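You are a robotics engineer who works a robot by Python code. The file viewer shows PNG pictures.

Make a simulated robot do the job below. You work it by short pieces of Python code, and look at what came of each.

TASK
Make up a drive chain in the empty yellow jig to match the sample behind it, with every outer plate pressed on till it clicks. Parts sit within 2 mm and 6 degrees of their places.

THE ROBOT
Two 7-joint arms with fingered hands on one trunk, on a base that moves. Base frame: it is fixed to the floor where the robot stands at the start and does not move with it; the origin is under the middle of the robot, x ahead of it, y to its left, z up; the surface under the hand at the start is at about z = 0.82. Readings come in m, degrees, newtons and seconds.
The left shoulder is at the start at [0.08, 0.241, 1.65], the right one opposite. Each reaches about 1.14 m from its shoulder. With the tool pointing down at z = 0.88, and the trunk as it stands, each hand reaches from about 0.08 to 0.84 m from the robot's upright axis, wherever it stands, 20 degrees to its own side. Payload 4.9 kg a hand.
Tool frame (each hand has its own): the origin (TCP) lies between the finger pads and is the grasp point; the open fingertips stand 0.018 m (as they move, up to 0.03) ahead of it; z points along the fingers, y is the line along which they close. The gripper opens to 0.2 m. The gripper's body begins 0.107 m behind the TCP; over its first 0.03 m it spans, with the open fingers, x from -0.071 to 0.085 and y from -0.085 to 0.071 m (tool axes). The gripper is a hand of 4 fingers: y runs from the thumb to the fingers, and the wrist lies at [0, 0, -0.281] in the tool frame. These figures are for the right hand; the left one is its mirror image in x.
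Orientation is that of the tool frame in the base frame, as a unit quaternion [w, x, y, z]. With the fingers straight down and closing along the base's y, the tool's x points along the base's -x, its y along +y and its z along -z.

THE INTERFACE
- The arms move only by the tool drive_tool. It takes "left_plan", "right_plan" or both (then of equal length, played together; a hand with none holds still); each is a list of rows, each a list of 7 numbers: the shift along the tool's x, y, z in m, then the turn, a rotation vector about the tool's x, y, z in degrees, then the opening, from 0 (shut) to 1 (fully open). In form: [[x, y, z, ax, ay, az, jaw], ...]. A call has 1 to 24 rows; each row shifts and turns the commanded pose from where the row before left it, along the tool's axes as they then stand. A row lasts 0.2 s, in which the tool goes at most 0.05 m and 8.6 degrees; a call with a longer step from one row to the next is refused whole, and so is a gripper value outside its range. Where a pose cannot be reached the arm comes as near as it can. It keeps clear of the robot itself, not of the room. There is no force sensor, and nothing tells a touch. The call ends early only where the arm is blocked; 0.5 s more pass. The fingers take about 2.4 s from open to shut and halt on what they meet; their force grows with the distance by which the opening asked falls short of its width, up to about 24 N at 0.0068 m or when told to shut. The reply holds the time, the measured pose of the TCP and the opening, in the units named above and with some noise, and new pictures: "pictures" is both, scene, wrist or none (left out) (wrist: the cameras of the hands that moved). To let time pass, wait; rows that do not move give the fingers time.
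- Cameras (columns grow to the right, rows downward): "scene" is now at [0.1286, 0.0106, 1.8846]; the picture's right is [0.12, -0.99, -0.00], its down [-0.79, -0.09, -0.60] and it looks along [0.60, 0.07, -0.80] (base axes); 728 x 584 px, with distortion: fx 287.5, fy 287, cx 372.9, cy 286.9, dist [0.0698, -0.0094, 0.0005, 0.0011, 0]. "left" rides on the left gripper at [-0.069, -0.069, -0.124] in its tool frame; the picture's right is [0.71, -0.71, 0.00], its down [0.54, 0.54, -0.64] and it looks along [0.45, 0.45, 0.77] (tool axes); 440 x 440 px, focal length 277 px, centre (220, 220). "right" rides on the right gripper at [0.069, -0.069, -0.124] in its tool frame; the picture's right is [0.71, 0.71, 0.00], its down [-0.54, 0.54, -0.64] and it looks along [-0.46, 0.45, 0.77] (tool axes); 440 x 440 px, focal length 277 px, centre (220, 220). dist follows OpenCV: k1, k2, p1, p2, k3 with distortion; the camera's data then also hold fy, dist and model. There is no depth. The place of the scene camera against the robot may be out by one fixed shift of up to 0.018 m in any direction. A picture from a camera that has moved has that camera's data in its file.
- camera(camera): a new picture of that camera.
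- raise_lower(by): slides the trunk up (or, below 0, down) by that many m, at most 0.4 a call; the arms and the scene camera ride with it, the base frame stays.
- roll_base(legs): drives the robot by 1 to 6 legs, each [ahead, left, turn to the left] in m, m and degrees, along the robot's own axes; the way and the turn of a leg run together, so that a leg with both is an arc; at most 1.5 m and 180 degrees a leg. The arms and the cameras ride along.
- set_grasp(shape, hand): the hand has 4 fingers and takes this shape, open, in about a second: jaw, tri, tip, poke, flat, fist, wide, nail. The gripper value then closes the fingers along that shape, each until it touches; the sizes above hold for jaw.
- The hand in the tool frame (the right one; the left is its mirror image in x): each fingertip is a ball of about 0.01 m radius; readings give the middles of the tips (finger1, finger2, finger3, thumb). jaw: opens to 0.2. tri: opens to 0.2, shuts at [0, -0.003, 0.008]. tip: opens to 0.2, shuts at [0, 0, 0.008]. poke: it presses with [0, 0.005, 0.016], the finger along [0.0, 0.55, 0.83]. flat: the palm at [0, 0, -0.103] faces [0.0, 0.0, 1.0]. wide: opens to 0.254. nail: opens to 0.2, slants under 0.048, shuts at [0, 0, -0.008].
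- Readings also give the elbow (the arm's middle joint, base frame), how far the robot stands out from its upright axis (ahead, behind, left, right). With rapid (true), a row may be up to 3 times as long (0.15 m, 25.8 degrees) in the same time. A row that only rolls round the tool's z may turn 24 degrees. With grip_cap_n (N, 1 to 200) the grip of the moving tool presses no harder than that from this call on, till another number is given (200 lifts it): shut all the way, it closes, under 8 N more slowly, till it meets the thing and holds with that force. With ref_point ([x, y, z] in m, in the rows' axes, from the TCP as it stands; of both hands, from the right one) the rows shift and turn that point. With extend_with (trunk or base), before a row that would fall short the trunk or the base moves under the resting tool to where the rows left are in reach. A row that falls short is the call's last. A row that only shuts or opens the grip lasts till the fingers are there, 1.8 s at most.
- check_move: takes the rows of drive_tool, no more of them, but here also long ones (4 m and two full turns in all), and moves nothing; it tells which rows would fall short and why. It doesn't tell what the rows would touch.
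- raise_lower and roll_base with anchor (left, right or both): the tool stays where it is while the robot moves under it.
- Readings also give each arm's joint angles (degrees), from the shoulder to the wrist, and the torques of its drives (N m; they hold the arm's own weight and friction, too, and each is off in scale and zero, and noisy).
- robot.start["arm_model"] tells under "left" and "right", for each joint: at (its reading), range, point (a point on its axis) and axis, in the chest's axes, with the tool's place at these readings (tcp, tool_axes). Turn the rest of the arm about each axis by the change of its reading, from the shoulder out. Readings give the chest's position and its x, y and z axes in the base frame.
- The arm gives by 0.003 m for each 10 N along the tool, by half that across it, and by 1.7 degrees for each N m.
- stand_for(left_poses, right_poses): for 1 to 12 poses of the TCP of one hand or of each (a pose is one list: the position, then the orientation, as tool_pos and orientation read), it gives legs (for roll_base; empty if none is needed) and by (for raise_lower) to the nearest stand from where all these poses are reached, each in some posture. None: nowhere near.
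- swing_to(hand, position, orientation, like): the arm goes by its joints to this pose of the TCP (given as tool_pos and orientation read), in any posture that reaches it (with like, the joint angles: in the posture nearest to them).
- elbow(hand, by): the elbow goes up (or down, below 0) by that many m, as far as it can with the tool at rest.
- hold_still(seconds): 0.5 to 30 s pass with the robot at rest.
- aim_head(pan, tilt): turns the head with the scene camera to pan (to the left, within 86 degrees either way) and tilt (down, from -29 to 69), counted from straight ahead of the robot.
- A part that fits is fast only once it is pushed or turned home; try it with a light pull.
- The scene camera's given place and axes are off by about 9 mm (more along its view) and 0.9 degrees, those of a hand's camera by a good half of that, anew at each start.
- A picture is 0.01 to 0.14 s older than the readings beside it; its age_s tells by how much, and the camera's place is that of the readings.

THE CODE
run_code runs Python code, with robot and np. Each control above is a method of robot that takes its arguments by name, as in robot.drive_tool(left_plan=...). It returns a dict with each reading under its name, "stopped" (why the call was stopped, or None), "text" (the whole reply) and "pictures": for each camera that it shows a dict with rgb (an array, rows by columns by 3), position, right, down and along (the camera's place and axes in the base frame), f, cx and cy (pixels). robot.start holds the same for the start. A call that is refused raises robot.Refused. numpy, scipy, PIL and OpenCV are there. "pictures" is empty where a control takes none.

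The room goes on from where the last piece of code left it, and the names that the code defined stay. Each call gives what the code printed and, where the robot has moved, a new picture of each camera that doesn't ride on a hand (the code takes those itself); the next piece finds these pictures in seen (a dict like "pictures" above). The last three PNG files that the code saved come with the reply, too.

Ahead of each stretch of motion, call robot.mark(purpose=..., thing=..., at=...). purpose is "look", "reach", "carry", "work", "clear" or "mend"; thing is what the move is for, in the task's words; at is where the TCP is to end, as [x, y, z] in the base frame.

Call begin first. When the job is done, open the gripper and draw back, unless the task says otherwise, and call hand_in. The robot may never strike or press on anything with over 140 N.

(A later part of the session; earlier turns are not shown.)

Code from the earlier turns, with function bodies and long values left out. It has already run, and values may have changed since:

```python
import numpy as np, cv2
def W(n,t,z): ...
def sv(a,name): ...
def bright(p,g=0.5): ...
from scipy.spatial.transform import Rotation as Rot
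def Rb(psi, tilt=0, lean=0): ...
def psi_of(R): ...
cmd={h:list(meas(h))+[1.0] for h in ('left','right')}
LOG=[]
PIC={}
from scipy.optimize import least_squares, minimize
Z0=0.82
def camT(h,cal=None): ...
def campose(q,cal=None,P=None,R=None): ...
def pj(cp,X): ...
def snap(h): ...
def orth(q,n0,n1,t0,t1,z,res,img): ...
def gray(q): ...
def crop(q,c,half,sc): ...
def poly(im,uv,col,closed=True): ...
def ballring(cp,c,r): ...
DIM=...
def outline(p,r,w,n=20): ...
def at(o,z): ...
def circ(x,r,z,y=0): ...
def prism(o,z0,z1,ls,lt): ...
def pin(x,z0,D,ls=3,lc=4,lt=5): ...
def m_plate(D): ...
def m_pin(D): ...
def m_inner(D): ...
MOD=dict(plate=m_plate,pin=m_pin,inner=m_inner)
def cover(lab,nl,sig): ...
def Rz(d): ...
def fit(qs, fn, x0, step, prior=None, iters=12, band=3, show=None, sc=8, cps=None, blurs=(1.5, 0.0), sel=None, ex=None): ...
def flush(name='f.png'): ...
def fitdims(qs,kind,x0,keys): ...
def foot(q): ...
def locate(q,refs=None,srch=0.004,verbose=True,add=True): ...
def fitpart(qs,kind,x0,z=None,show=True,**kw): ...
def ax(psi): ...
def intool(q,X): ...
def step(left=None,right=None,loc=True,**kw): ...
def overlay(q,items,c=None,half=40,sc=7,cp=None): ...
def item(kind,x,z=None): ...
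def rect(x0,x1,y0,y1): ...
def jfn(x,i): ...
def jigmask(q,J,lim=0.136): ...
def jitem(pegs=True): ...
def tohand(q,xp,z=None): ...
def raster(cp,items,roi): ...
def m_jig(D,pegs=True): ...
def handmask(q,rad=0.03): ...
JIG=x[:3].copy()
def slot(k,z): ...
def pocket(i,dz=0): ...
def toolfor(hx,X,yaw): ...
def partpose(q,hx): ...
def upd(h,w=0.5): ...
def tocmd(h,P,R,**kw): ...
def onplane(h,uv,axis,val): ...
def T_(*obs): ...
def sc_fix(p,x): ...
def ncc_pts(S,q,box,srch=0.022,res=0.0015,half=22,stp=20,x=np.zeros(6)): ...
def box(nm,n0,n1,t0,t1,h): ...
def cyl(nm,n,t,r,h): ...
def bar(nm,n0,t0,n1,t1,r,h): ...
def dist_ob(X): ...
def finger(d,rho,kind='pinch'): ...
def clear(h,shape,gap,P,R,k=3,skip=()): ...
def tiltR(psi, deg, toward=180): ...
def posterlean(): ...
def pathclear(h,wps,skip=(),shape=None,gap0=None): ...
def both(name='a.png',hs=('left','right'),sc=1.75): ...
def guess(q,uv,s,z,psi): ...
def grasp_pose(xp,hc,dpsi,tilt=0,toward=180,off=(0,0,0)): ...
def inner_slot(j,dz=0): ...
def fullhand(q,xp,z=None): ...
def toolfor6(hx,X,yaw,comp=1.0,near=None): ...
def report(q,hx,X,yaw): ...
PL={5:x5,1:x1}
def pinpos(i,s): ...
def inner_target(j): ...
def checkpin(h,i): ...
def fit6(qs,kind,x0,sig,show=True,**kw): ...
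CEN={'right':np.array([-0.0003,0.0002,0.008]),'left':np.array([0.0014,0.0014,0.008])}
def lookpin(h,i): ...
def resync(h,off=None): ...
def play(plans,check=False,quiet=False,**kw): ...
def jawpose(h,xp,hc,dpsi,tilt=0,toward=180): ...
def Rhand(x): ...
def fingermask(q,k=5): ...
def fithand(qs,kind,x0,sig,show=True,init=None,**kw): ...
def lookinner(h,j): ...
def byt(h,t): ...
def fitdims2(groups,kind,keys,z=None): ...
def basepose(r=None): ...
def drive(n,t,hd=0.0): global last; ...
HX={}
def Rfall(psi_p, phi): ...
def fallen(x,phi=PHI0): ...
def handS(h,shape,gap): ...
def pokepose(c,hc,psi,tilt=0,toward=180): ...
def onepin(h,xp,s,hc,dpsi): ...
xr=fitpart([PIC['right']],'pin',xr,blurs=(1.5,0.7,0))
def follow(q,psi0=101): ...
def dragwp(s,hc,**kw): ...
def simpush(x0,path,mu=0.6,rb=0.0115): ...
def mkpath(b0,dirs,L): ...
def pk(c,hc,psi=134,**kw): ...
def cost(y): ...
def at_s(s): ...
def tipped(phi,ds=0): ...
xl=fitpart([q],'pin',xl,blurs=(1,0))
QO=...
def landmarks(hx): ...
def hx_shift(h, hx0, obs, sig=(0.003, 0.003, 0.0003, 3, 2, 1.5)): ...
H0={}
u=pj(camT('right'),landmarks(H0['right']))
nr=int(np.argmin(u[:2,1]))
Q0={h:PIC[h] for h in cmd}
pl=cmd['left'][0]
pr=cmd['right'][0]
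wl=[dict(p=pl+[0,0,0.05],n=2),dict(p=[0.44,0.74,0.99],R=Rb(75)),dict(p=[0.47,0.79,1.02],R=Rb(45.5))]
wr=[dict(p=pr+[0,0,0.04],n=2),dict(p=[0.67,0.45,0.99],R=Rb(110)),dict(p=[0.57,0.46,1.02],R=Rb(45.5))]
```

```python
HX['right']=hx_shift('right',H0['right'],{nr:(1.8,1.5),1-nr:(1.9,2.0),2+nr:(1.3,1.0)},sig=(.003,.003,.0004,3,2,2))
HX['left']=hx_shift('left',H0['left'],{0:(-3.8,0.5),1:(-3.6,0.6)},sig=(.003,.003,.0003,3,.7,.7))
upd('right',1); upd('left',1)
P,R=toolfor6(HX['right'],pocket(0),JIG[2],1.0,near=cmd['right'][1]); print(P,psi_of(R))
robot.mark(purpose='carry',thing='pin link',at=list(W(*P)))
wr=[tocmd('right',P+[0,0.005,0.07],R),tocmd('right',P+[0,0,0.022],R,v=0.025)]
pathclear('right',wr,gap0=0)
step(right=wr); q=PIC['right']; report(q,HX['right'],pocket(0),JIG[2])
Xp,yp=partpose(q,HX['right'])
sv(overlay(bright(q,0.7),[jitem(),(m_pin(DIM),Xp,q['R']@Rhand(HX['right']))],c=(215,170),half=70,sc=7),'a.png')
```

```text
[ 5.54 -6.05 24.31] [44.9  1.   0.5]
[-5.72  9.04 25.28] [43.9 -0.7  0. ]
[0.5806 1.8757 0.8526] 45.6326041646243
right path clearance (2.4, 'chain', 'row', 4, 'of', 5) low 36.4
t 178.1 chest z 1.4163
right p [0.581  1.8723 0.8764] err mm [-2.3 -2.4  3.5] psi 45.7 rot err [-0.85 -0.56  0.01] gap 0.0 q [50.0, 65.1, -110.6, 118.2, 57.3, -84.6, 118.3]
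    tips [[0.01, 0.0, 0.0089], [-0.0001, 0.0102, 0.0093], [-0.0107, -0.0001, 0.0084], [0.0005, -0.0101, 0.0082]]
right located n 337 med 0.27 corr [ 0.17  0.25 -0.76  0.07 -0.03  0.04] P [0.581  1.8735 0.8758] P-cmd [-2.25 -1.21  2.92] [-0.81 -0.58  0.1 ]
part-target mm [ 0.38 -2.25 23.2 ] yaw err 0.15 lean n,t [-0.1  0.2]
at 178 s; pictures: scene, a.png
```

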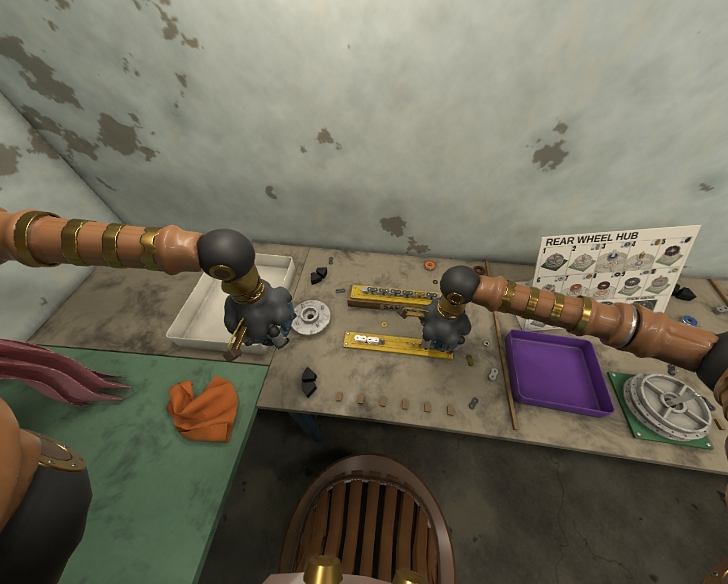

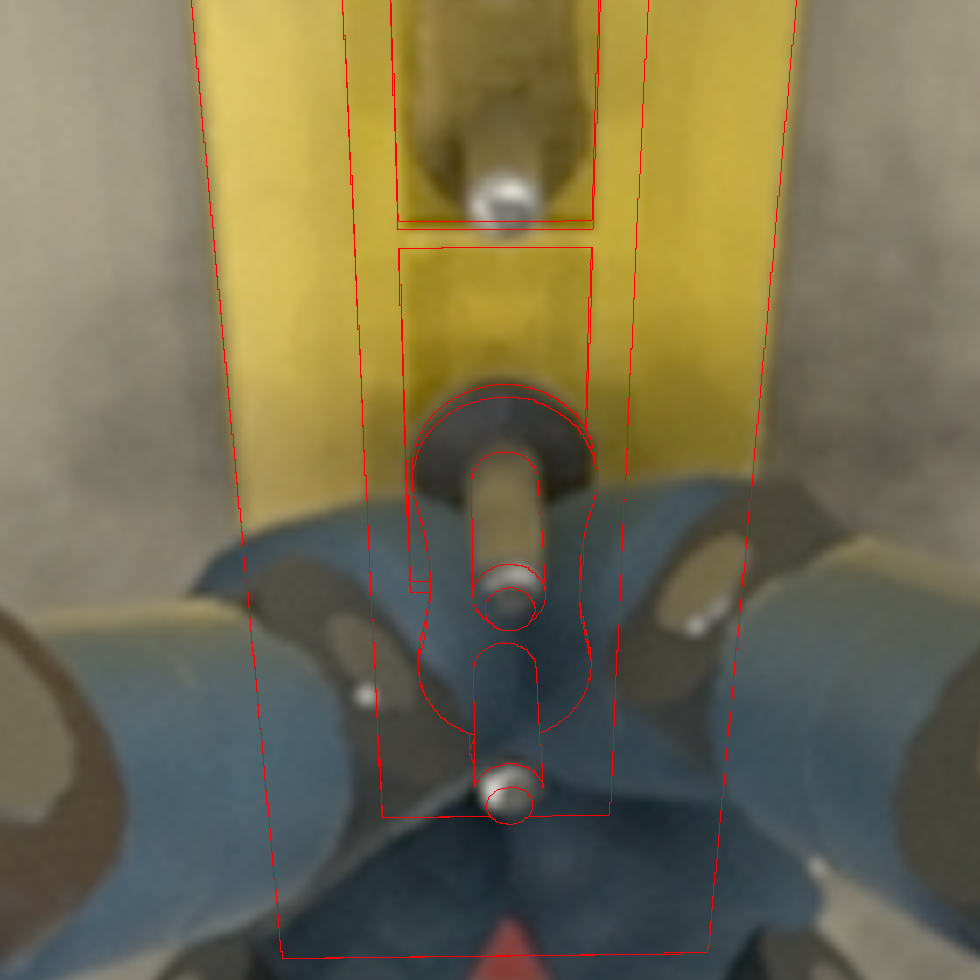

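```python
upd('right',1)
HX['right'][:2]+=np.array([1,-1])*0.0002
P,R=toolfor6(HX['right'],pocket(0),JIG[2],1.0,near=cmd['right'][1])
step(right=[tocmd('right',P+[0,0,0.016],R,n=1),tocmd('right',P+[0,0,0.0045],R,n=3)]); q=PIC['right']; e=report(q,HX['right'],pocket(0),JIG[2])
def showhand(h,kind,extra=(),c=(215,170),half=70,sc=7):
    q=PIC[h]; Xp,yp=partpose(q,HX[h]); qq=bright(q,0.7)
    sv(np.hstack([overlay(qq,[jitem()]+list(extra)+[(MOD[kind](DIM),Xp,q['R']@Rhand(HX[h]))],c=c,half=half,sc=sc),crop(qq,c,half,sc)[0]]),'a.png')
showhand('right','pin',half=55)
```

```text
t 179.2 chest z 1.4163
right p [0.5807 1.8749 0.8568] err mm [-2.2 -1.7  2.7] psi 45.2 rot err [-0.58 -0.43 -0.29] gap 0.0 q [50.2, 63.6, -111.8, 116.5, 55.9, -83.2, 117.8]
    tips [[0.01, 0.0, 0.0089], [-0.0001, 0.0102, 0.0093], [-0.0107, -0.0001, 0.0084], [0.0004, -0.0094, 0.0092]]
right located n 308 med 0.26 corr [ 0.8   0.42 -0.25  0.07 -0.09  0.01] P [0.5809 1.8754 0.8566] P-cmd [-1.96 -1.23  2.42] [-0.51 -0.54 -0.25]
part-target mm [0.32 0.1  4.05] yaw err -0.34 lean n,t [ 0.  -0.3]
at 179 s; pictures: scene, a.png
```

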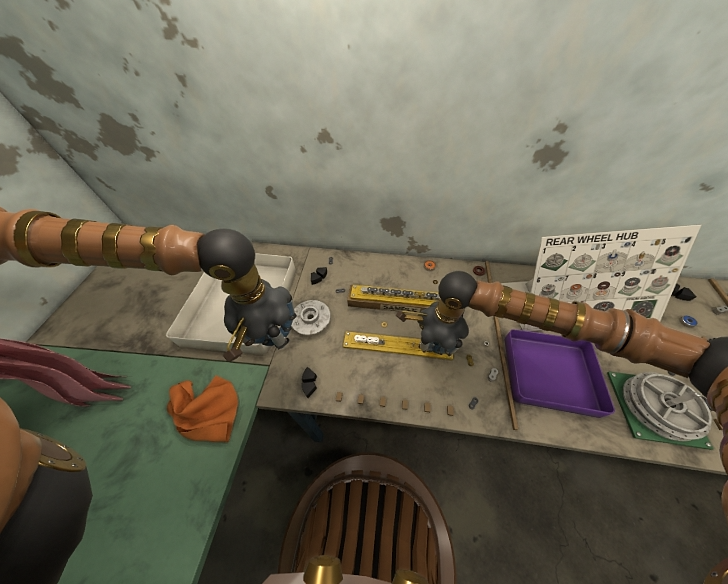

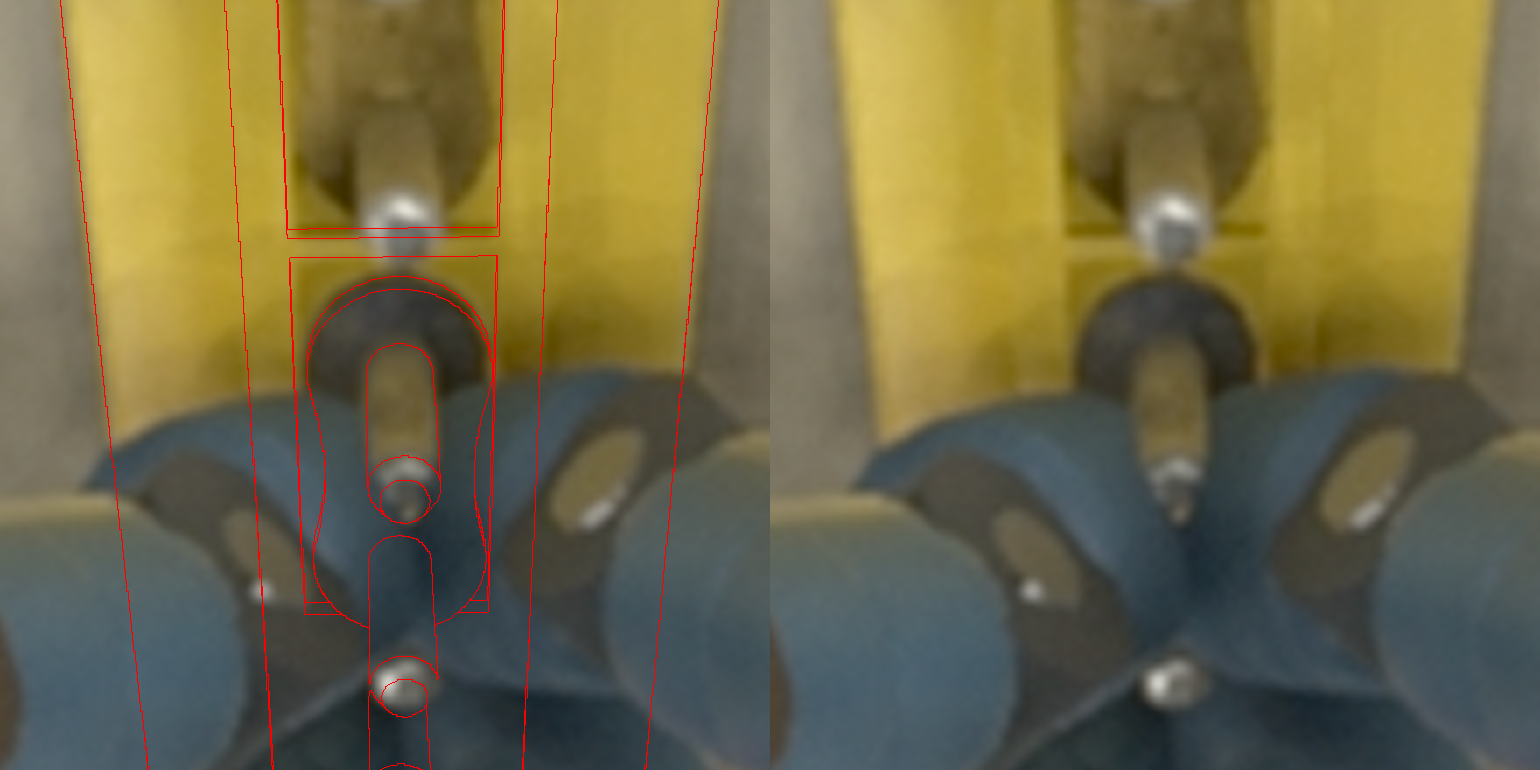

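```python
step(right=[dict(p=cmd['right'][0]-e*[0.8,1,1]-[0,0,0.0002],n=2),dict(n=1),dict(g=0.17,n=2)])
x=lookpin('right',0)
```

```text
t 181.5 chest z 1.4149
right p [0.5799 1.874  0.8533] err mm [-2.7 -2.5  3.4] psi 45.2 rot err [-0.58 -0.43 -0.29] gap 0.034 q [49.9, 64.0, -112.4, 116.2, 55.9, -82.4, 118.2]
    tips [[0.0273, 0.0003, 0.0084], [0.0001, 0.027, 0.0072], [-0.0259, 0.0002, 0.0076], [-0.0002, -0.027, 0.0074]]
right located n 194 med 0.34 corr [ 0.79  0.69 -1.1   0.03  0.08  0.03] P [0.5808 1.876  0.852 ] P-cmd [-1.82 -0.55  2.11] [-0.53 -0.4  -0.26]
pin [0.5807 1.885  0.8289] yaw, lean n,t [90.6  0.5 -1.9] sd [0.09 0.31 0.4  0.27 0.36 0.41] rms 7.5
[0.1494 0.9425 0.5843]
at 182 s; pictures: scene, a.png
```

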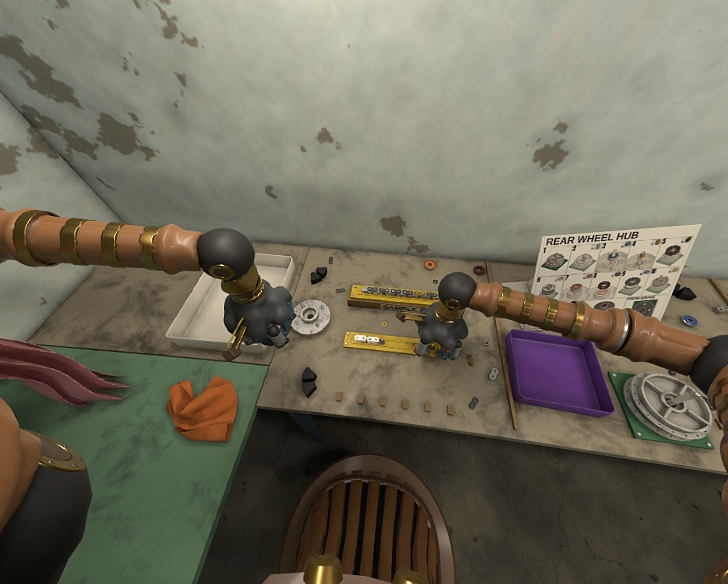

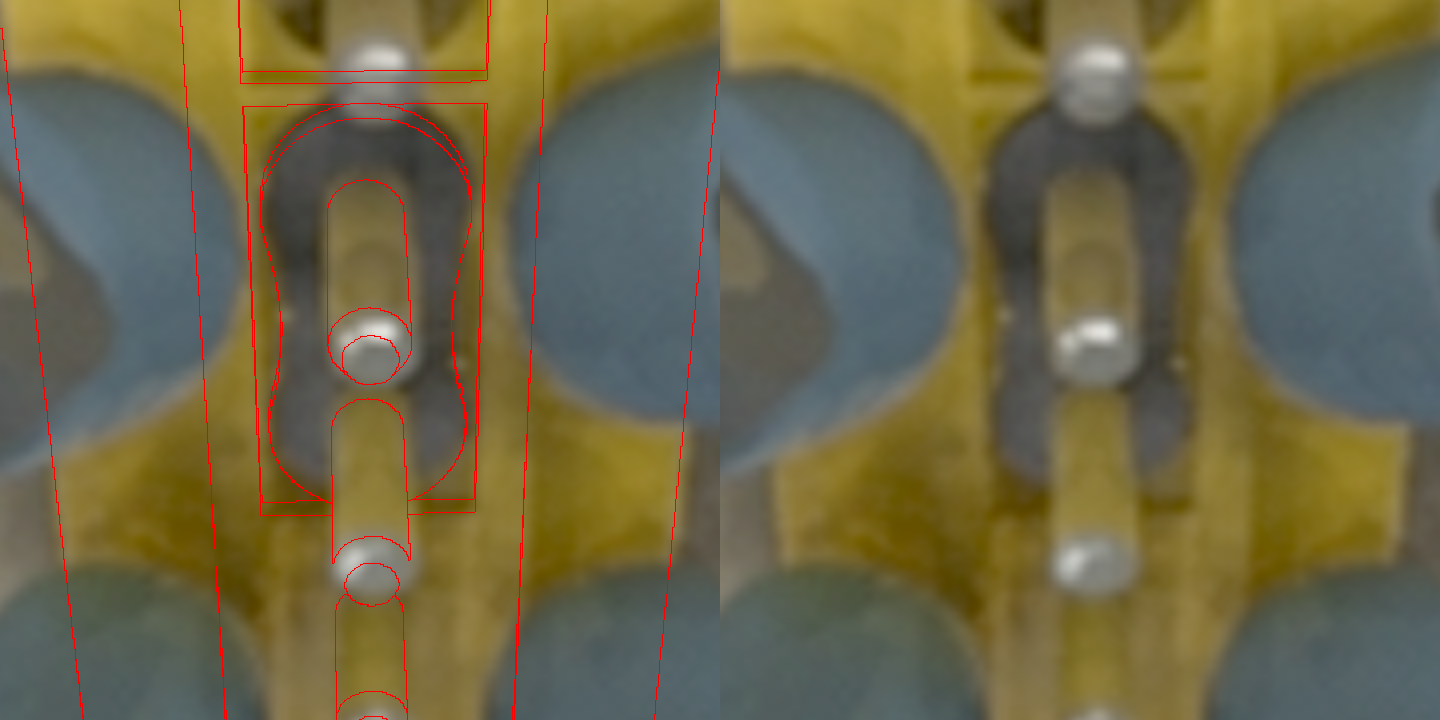

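```python
q=PIC['right']
def hyp(qs,i,lean_t=0,lean_n=0,dz=0,dt=0,show=False):
    sh=m_pin(DIM); X=pocket(i,dz)
    fn=lambda x,k:[jitem(),(sh,X+np.r_[x[0],x[1],0],Rot.from_rotvec(np.radians([-lean_t,lean_n,0])).as_matrix()@Rz(x[2]))][1:]
    x,sd,rms=fit(qs,fn,[0,dt,JIG[2]],[2e-4,2e-4,0.8],show=show,blurs=(0.8,0)); print('lean',lean_t,lean_n,(x[:2]*1e3).round(2),x[2].round(1),'rms %.2f'%rms); return x
hyp([q],0,0,0,0,0.0005,True); hyp([q],0,-3.3,0,0.001,0.0015,True); flush()
# same fit on the link while it stood flat on the bench
fit6([QO['right']],'pin',np.r_[xr[:2],Z0+0.0005,xr[2],0,0],[.002,.002,.0007,3,3,4],blurs=(0.8,0),show=False)
```

```text
lean 0 0 [0.25 0.02] 90.6 rms 7.60
lean -3.3 0 [0.24 1.69] 90.6 rms 7.62
pin [0.7065 0.4635 0.8189] yaw, lean n,t [-3.9 -1.5  1. ] sd [0.31 0.1  0.4  0.26 0.39 0.35] rms 7.4
at 182 s; pictures: f.png
```

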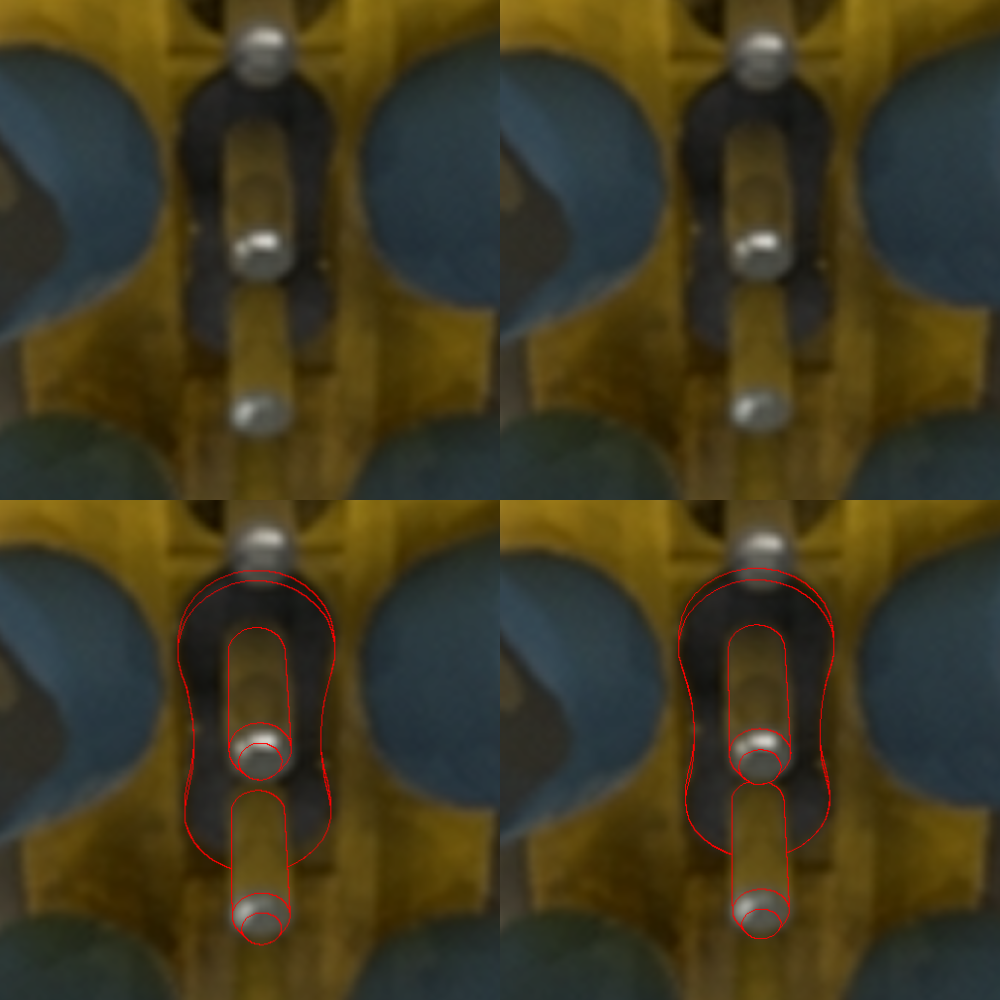

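```python
def gridcrop(q,c,hw,hh,sc,g=0.65):
    x0,y0=c[0]-hw,c[1]-hh
    im=cv2.resize(bright(q,g)['rgb'][y0:y0+2*hh,x0:x0+2*hw],None,fx=sc,fy=sc,interpolation=cv2.INTER_CUBIC).copy()
    for v in range((y0//5+1)*5,y0+2*hh,5):
        j=int((v-y0+0.5)*sc); cv2.line(im,(0,j),(25,j),(255,0,0),1); cv2.line(im,(im.shape[1]-25,j),(im.shape[1],j),(255,0,0),1); cv2.putText(im,str(v),(27,j+4),0,0.4,(255,0,0),1)
    return im
sv(np.hstack([gridcrop(v,(216,187),20,38,13) for v in (QO['right'],q)]),'a.png')
for v in (QO['right'],q):
    g=v['rgb'].astype(float)
    print(np.c_[np.arange(150,222),g[150:222,214:218,2].mean(1),g[150:222,[208,209,222,223],0].mean(1)].round(0).T.astype(int).tolist())
```

```text
[[150, 151, 152, 153, 154, 155, 156, 157, 158, 159, 160, 161, 162, 163, 164, 165, 166, 167, 168, 169, 170, 171, 172, 173, 174, 175, 176, 177, 178, 179, 180, 181, 182, 183, 184, 185, 186, 187, 188, 189, 190, 191, 192, 193, 194, 195, 196, 197, 198, 199, 200, 201, 202, 203, 204, 205, 206, 207, 208, 209, 210, 211, 212, 213, 214, 215, 216, 217, 218, 219, 220, 221], [82, 86, 79, 50, 36, 50, 50, 47, 46, 46, 45, 46, 44, 42, 41, 45, 46, 49, 52, 54, 56, 56, 55, 58, 61, 62, 64, 65, 74, 122, 198, 224, 160, 102, 96, 101, 98, 80, 48, 28, 28, 30, 33, 35, 37, 39, 40, 40, 39, 38, 40, 41, 41, 42, 43, 42, 46, 84, 140, 161, 128, 98, 96, 98, 89, 64, 46, 41, 41, 43, 44, 45], [118, 118, 118, 112, 90, 60, 48, 48, 48, 46, 45, 45, 43, 42, 40, 39, 39, 39, 37, 36, 34, 32, 30, 30, 28, 27, 28, 30, 30, 30, 31, 34, 35, 36, 34, 34, 32, 34, 35, 35, 34, 33, 30, 28, 28, 28, 28, 27, 26, 23, 23, 28, 38, 43, 44, 44, 43, 44, 46, 50, 52, 54, 54, 55, 55, 57, 58, 60, 58, 58, 57, 58]]
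[[150, 151, 152, 153, 154, 155, 156, 157, 158, 159, 160, 161, 162, 163, 164, 165, 166, 167, 168, 169, 170, 171, 172, 173, 174, 175, 176, 177, 178, 179, 180, 181, 182, 183, 184, 185, 186, 187, 188, 189, 190, 191, 192, 193, 194, 195, 196, 197, 198, 199, 200, 201, 202, 203, 204, 205, 206, 207, 208, 209, 210, 211, 212, 213, 214, 215, 216, 217, 218, 219, 220, 221], [117, 104, 86, 78, 75, 71, 63, 53, 36, 27, 29, 30, 28, 27, 26, 24, 23, 23, 22, 24, 24, 26, 26, 24, 23, 26, 27, 27, 26, 25, 28, 38, 56, 93, 135, 124, 91, 74, 68, 64, 50, 32, 22, 18, 18, 19, 20, 20, 21, 22, 22, 20, 21, 21, 22, 23, 24, 26, 34, 50, 71, 103, 130, 122, 102, 84, 60, 35, 19, 12, 10, 10], [97, 90, 79, 80, 86, 80, 57, 37, 31, 31, 32, 30, 28, 26, 28, 30, 30, 32, 32, 33, 35, 36, 35, 36, 37, 40, 41, 44, 45, 47, 48, 52, 54, 52, 51, 50, 48, 48, 45, 36, 32, 34, 38, 39, 41, 44, 46, 48, 48, 48, 51, 52, 54, 56, 58, 60, 62, 68, 74, 78, 81, 82, 79, 74, 71, 66, 66, 69, 69, 69, 70, 72]]
at 182 s; pictures: a.png
```

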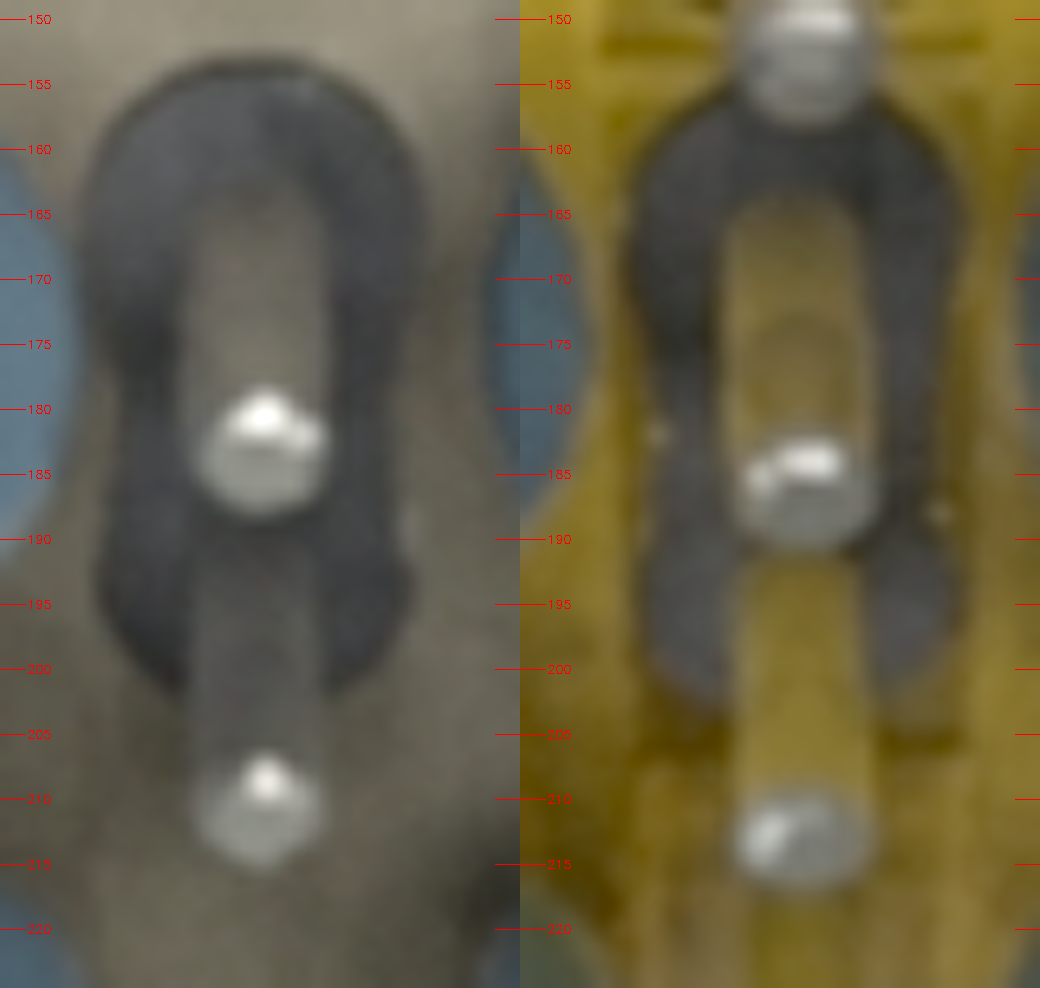

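```python
PL[0]=np.r_[pocket(0)[:2]+[0.0002,0.0006],90.6]
xI1=np.array([0.5227,1.7045,-27.8])
def lk(x,u,w): return np.r_[x[:2]+ax(x[2])[:2]*u+ax(x[2]+90)[:2]*w,x[2]]
Pr,Rr=jawpose('right',lk(xI1,0,0.011),0.0162,90); print(clear('right','jaw',0.044,Pr,Rr))
wr=[dict(p=cmd['right'][0]+[0,0,0.012],n=1),dict(p=cmd['right'][0]+[0,0,0.04],n=1),tocmd('right',Pr+[0,0.03,0.06],Rr,g=0.22),tocmd('right',Pr+[0,0.004,0.04],Rr,v=0.02)]
P,R=toolfor6(HX['left'],pocket(2),JIG[2],1.0,near=cmd['left'][1]); print(P,psi_of(R))
wl=[dict(n=1),tocmd('left',P+[0,0.02,0.115],R)]
pathclear('right',wr); pathclear('left',wl,gap0=0)
robot.mark(purpose='carry',thing='pin link',at=list(W(*P)))
step(wl,wr); both()
```

```text
[(-2.4, 'ptray'), (2.4, 'div1'), (44.1, 'nut0'), ('low', 4.7)]
[0.5775 1.9707 0.8536] 46.641667405473754
right path clearance (-2.2, 'chain', 'row', 0, 'of', 8) low 26.2
left path clearance (96.6, 'chain', 'row', 7, 'of', 8) low 130.6
t 183.8 chest z 1.4144
left p [0.5843 1.9884 0.9693] err mm [ 4.   1.8 -0.5] psi 46.3 rot err [-0.07  0.45  0.34] gap 0.0002 q [24.8, 80.0, -104.5, 113.9, 75.5, -81.0, 47.9]
    tips [[-0.0116, -0.0001, 0.0091], [-0.0004, 0.0111, 0.0083], [0.0098, 0.0006, 0.0079], [-0.0003, -0.0089, 0.0091]]
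right p [0.5277 1.7186 0.8832] err mm [-2.4 -1.2  3.4] psi 62.1 rot err [-0.66 -0.4   0.03] gap 0.043 q [69.8, 75.8, -119.7, 126.6, 60.1, -76.2, 92.0]
    tips [[0.0324, -0.0001, 0.0091], [-0.0001, 0.0321, 0.0076], [-0.0309, -0.0004, 0.0079], [0.0007, -0.0319, 0.0078]]
left located n 271 med 0.20 corr [-3.04  0.35  0.63  0.15 -0.15  0.03] P [0.5815 1.989  0.9699] P-cmd [1.23 2.35 0.16] [0.08 0.27 0.41]
right located n 103 med 0.23 corr [ 0.08 -0.1  -0.17 -0.02  0.04  0.  ] P [0.5278 1.7184 0.8828] P-cmd [-2.21 -1.39  3.03] [-0.77 -0.34  0.05]
at 184 s; pictures: scene, a.png
```

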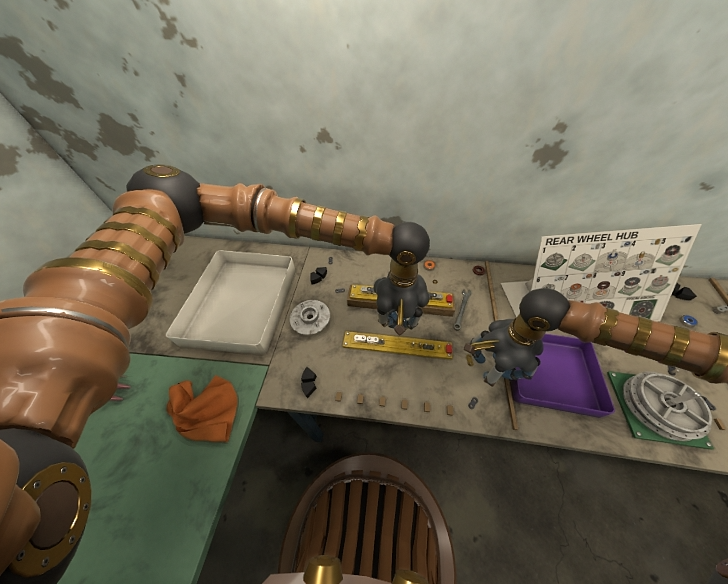

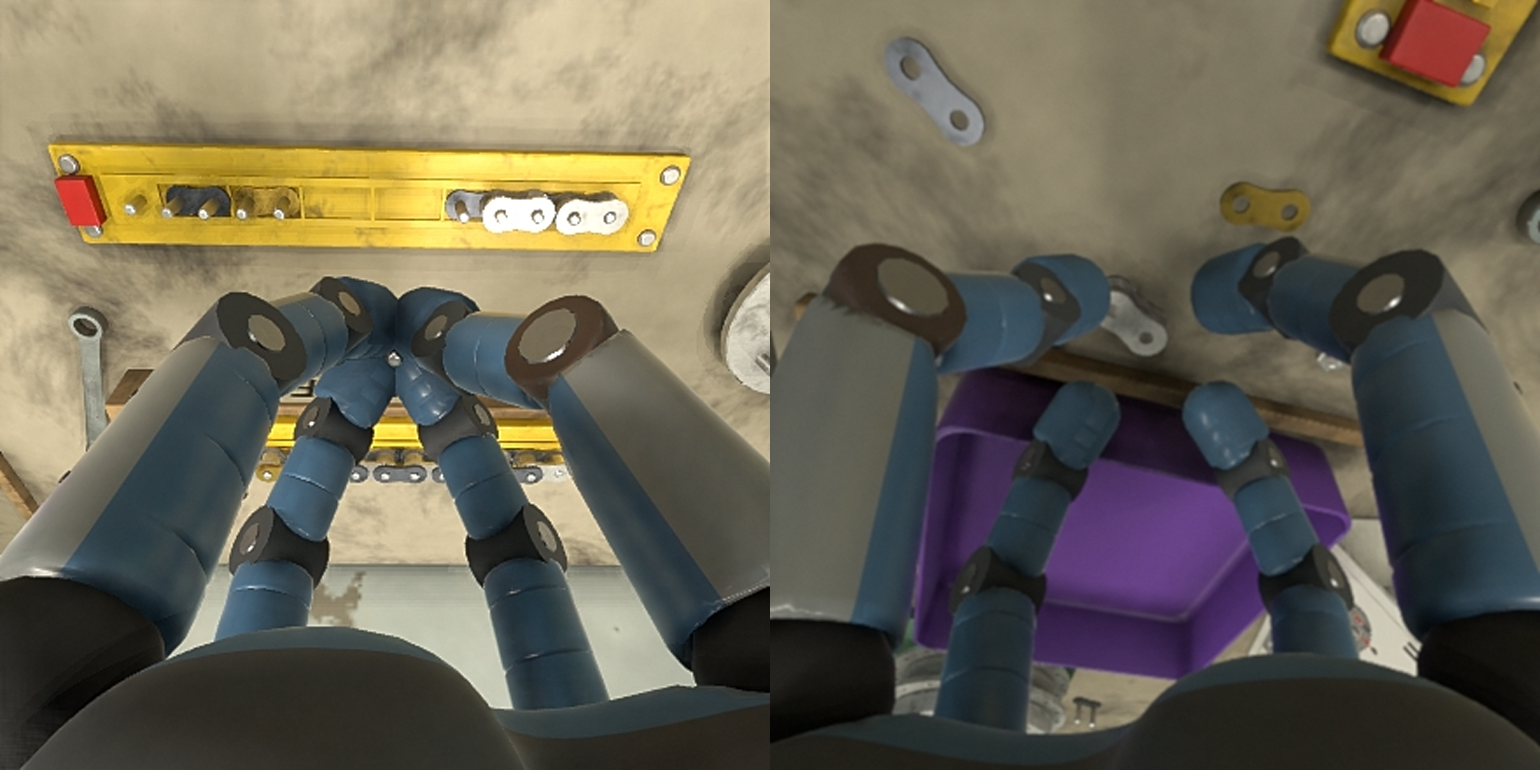

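```python
ql=PIC['left']; qr=PIC['right']; qp0=[v for v in LOG if v['h']=='right' and abs(v.get('time',0)-181.5)<0.06][0]
for i in (0,1):
    x=fit6([ql],'pin',np.r_[pocket(i,0.0005),JIG[2],0,0],[.002,.002,.0005,3,3,4],blurs=(0.8,0),show=False); print((x[:3]-pocket(i))*1e3)
its=[jitem()]+[(m_pin(DIM),pocket(i),Rz(JIG[2])) for i in (0,1)]
sv(np.vstack([overlay(ql,its,c=(122,116),half=55,sc=12)[400:900],crop(ql,(122,116),55,12)[0][400:900]]),'a.png')
xI1=fitpart([qr],'inner',xI1,blurs=(1,0),show=False)
im=cv2.resize(bright(qr,0.7)['rgb'],None,fx=2.5,fy=2.5,interpolation=cv2.INTER_CUBIC); cp=campose(qr)
def line3(a,b,col=(255,0,0)):
    u=(pj(cp,np.array([a,b]))+0.5)*2.5; cv2.line(im,tuple(u[0].astype(int).tolist()),tuple(u[1].astype(int).tolist()),col,1)
for z in (0,0.012): line3([0.40,1.673,Z0+z],[0.66,1.673,Z0+z],(255,255,0))
for a,b in (([.452,1.657],[.652,1.657]),([.452,1.657],[.452,1.44]),([.652,1.657],[.652,1.44]),([.452,1.44],[.652,1.44])): line3(np.r_[a,Z0+0.051],np.r_[b,Z0+0.051],(0,255,0))
sv(im,'b.png')
```

```text
pin [0.581  1.8858 0.8289] yaw, lean n,t [91.4 -1.3 -2.7] sd [0.13 0.14 0.31 0.39 0.45 0.38] rms 11.9
[0.3949 1.6935 0.5561]
pin [0.5801 1.9224 0.8287] yaw, lean n,t [91.5 -1.4  1.7] sd [0.17 0.18 0.35 0.59 0.59 0.65] rms 14.0
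[-0.1496  0.2293  0.3985]
inner [  0.5229   1.7045 -27.5974] sd [0.08 0.08 0.39] rms 7.0
at 184 s; pictures: a.png, b.png
```

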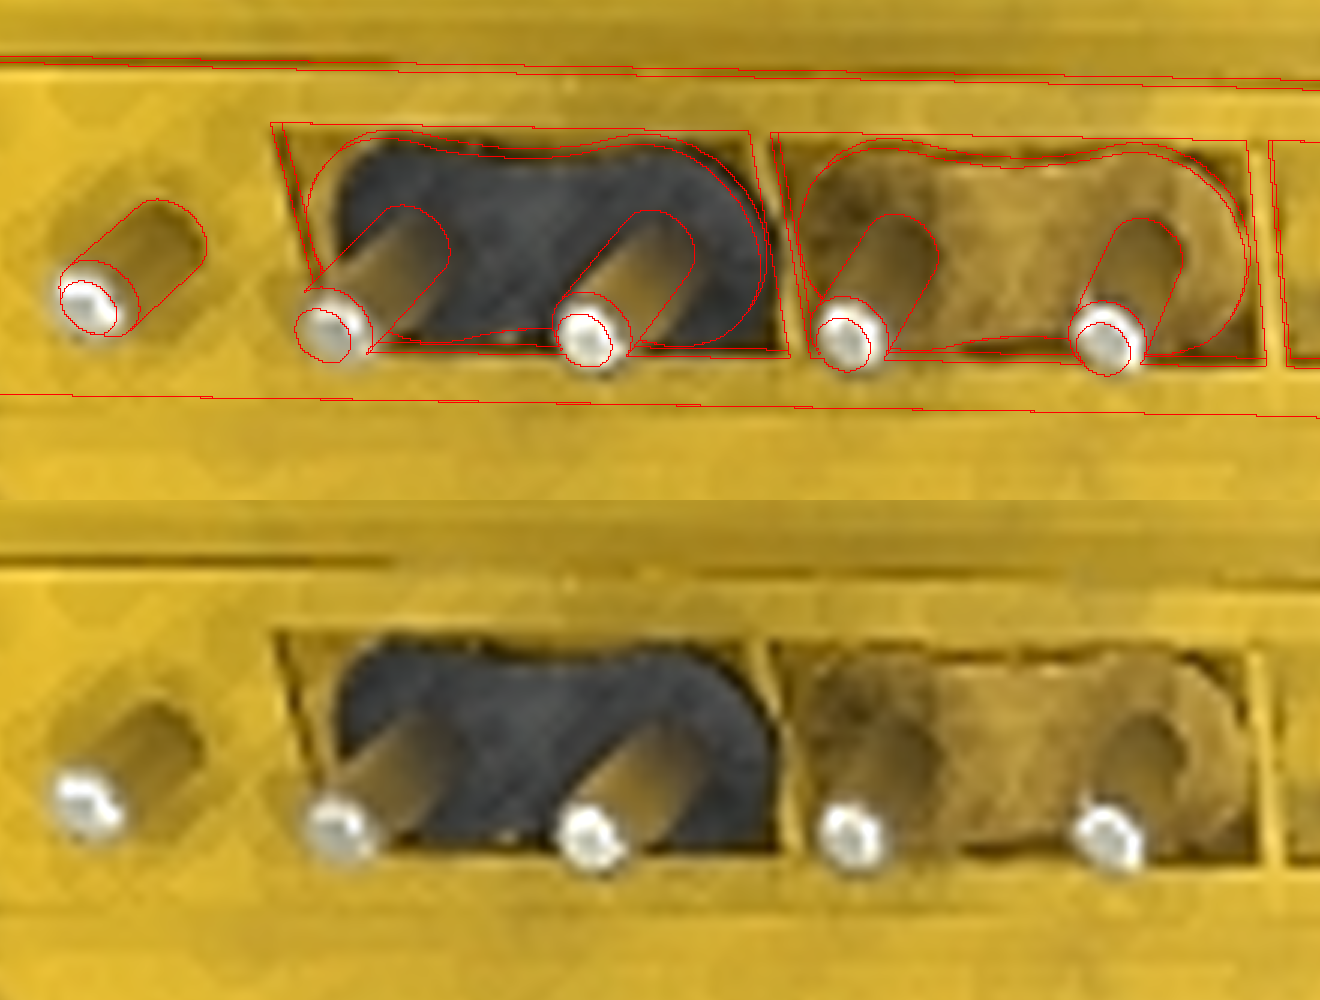

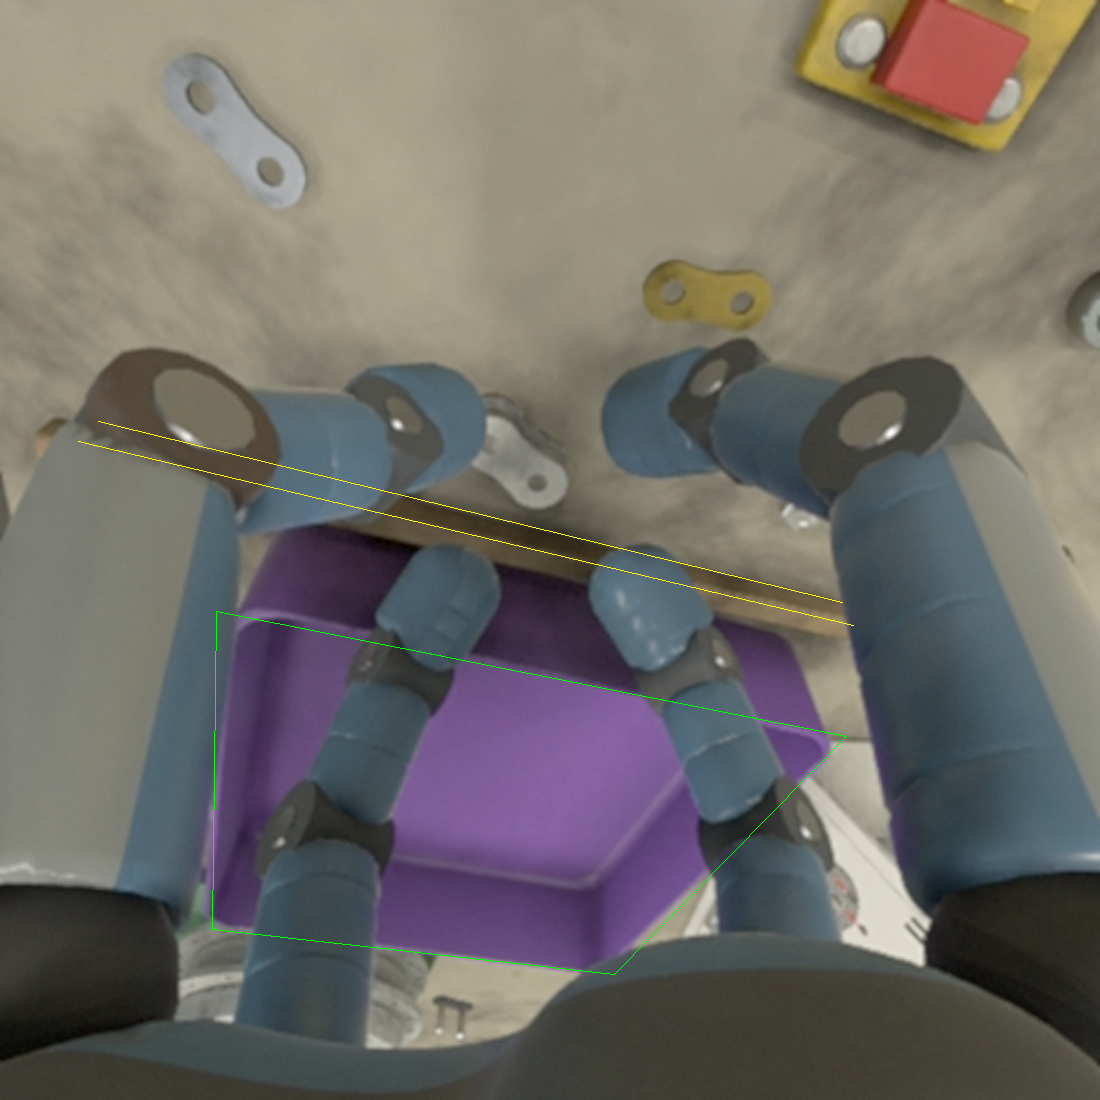

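```python
upd('left',1); upd('right',1)
P,R=toolfor6(HX['left'],pocket(2),JIG[2],1.0,near=cmd['left'][1])
wl=[tocmd('left',P+[0,0.002,0.04],R,n=3),tocmd('left',P+[0,0,0.02],R,n=2),tocmd('left',P+[0,0,0.006],R,n=3)]
Pr,Rr=jawpose('right',lk(xI1,0,0.0393),0.0165,90); print(clear('right','jaw',0.1,Pr,Rr))
wr=[tocmd('right',Pr+[0,0,0.036],Rr,g=0.5,n=4),dict(n=1),tocmd('right',Pr+[0,0,0.018],Rr,n=3)]
pathclear('right',wr)
step(wl,wr)
e=report(PIC['left'],HX['left'],pocket(2),JIG[2]); showhand('left','pin',extra=[(m_pin(DIM),np.r_[PL[1][:2],pocket(1)[2]],Rz(PL[1][2]))],c=(210,185),half=60,sc=6)
q=PIC['right']; tips=q['P']+(q['tips']+np.r_[CEN['right'][:2],0])@q['R'].T; print(tips-[0,0,Z0]); print((tips[2,:2]-xI1[:2])@Rz(xI1[2])[:2,:2]*1e3)
```

```text
[(2.8, 'div1'), (6.3, 'red'), (8.1, 'jig'), ('low', 5.0)]
right path clearance (11.0, 'ptray', 'row', 7, 'of', 8) low 22.3
t 186.5 chest z 1.4127
left p [0.5785 1.9718 0.8595] err mm [2.2 3.5 0. ] psi 46.8 rot err [-0.32  0.51  0.63] gap 0.0002 q [21.7, 72.9, -112.1, 106.1, 67.3, -74.2, 47.7]
    tips [[-0.0116, -0.0001, 0.0091], [-0.0004, 0.0111, 0.0083], [0.0098, 0.0006, 0.0079], [-0.0003, -0.0089, 0.0091]]
right p [0.5412 1.7375 0.8611] err mm [-2.1 -3.7  3.2] psi 62.0 rot err [-0.59 -0.48 -0.36] gap 0.0987 q [66.9, 72.9, -119.9, 123.6, 58.2, -76.1, 93.0]
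    tips [[0.0609, 0.0008, 0.008], [0.0003, 0.0591, 0.0075], [-0.0588, 0.0002, 0.0081], [0.0001, -0.0589, 0.0081]]
left located n 57 med 0.29 corr [-2.25  0.65 -0.88  0.01  0.01 -0.01] P [0.5766 1.972  0.8591] P-cmd [ 0.32  3.63 -0.38] [-0.32  0.46  0.58]
right located n 111 med 0.23 corr [ 0.27  0.43  0.15 -0.01 -0.04 -0.  ] P [0.5407 1.739  0.8612] P-cmd [-2.59 -2.08  3.23] [-0.52 -0.53 -0.32]
part-target mm [-0.95  1.12  5.53] yaw err 0.17 lean n,t [0.2 0.4]
[[0.57   1.7921 0.035 ]
 [0.5931 1.7113 0.0353]
 [0.5133 1.6867 0.0343]
 [0.4888 1.7664 0.0345]]
[ -0.1995 -20.2451]
at 187 s; pictures: scene, a.png
```

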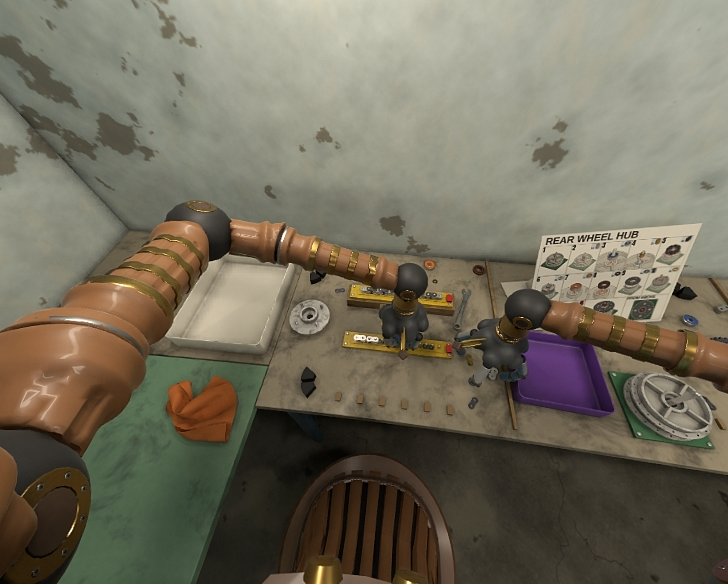

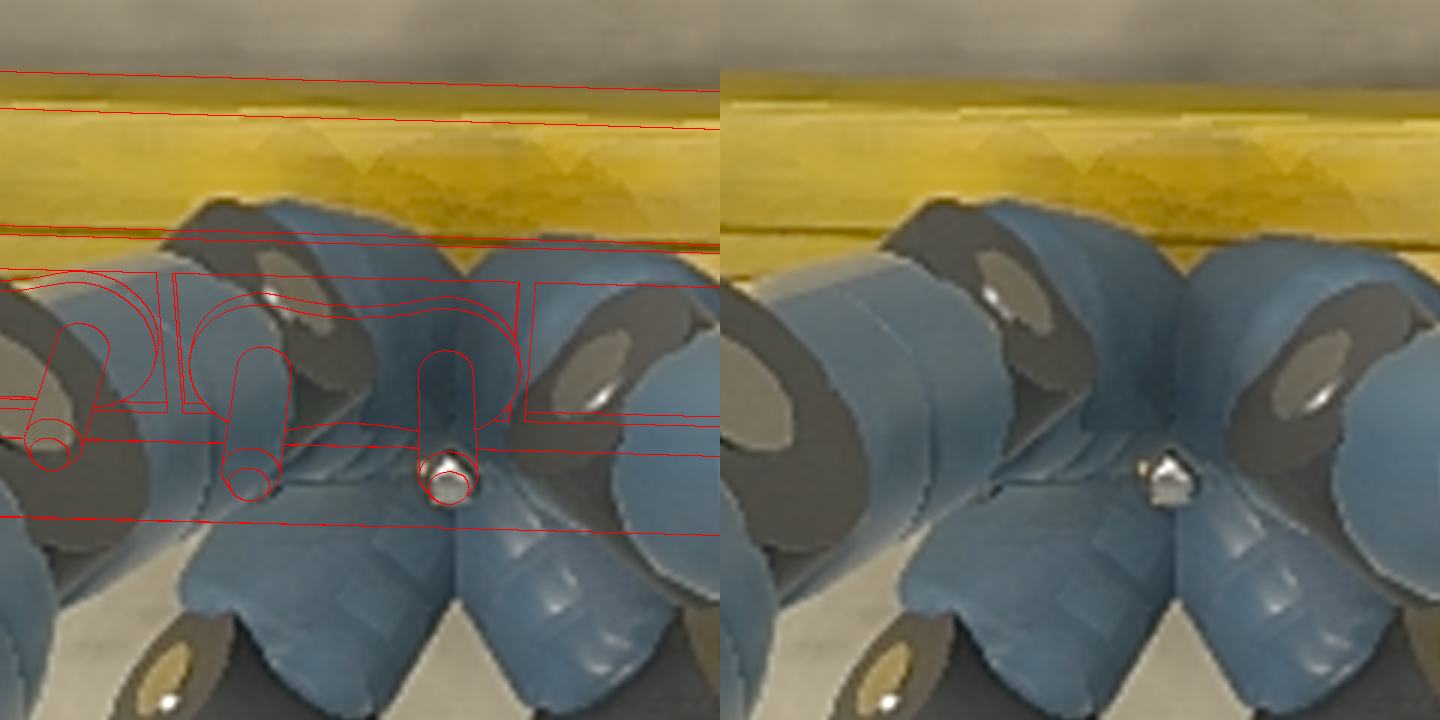

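```python
upd('right',0.7)
Pr,Rr=jawpose('right',lk(xI1,0,0.0385),0.0162,90)
step([dict(p=cmd['left'][0]-e+[0,0,0.003],n=2),dict(n=2)],[tocmd('right',Pr,Rr,n=4)])
e=report(PIC['left'],HX['left'],pocket(2),JIG[2]); showhand('left','pin',c=(210,185),half=60,sc=6)
q=PIC['right']; tips=q['P']+(q['tips']+np.r_[CEN['right'][:2],0])@q['R'].T; print(tips-[0,0,Z0]); print((tips[2,:2]-xI1[:2])@Rz(xI1[2])[:2,:2]*1e3)
sv(overlay(bright(q,0.7),[item('inner',xI1)],half=60,sc=6),'b.png')
```

```text
t 187.7 chest z 1.4125
left p [0.579  1.9695 0.8581] err mm [1.7 2.3 1.1] psi 46.8 rot err [-0.32  0.51  0.63] gap 0.0002 q [21.5, 72.8, -112.0, 105.8, 67.3, -74.2, 47.6]
    tips [[-0.0116, -0.0001, 0.0091], [-0.0004, 0.0111, 0.0083], [0.0098, 0.0006, 0.0079], [-0.0003, -0.0089, 0.0091]]
right p [0.5422 1.7374 0.8429] err mm [-1.  -3.5  3.4] psi 62.6 rot err [-0.51 -0.55 -0.03] gap 0.0987 q [66.3, 72.4, -121.5, 122.0, 57.2, -74.6, 92.5]
    tips [[0.0609, 0.0008, 0.008], [0.0003, 0.0591, 0.0075], [-0.0588, 0.0002, 0.0081], [0.0001, -0.0589, 0.0081]]
left located n 152 med 0.27 corr [-1.59  1.28 -1.07  0.05 -0.04 -0.03] P [0.5774 1.9706 0.8568] P-cmd [ 0.11  3.33 -0.17] [-0.31  0.44  0.59]
right located n 111 med 0.20 corr [-0.49  0.48 -0.07  0.03 -0.02 -0.  ] P [0.541  1.7389 0.8428] P-cmd [-2.18 -1.97  3.32] [-0.42 -0.56 -0.05]
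part-target mm [-0.21 -0.29  3.2 ] yaw err 0.17 lean n,t [0.2 0.4]
[[0.5698 1.7923 0.0166]
 [0.5936 1.7116 0.0168]
 [0.5141 1.6863 0.0161]
 [0.4888 1.7658 0.0163]]
[  0.6824 -20.2184]
at 188 s; pictures: scene, a.png, b.png
```

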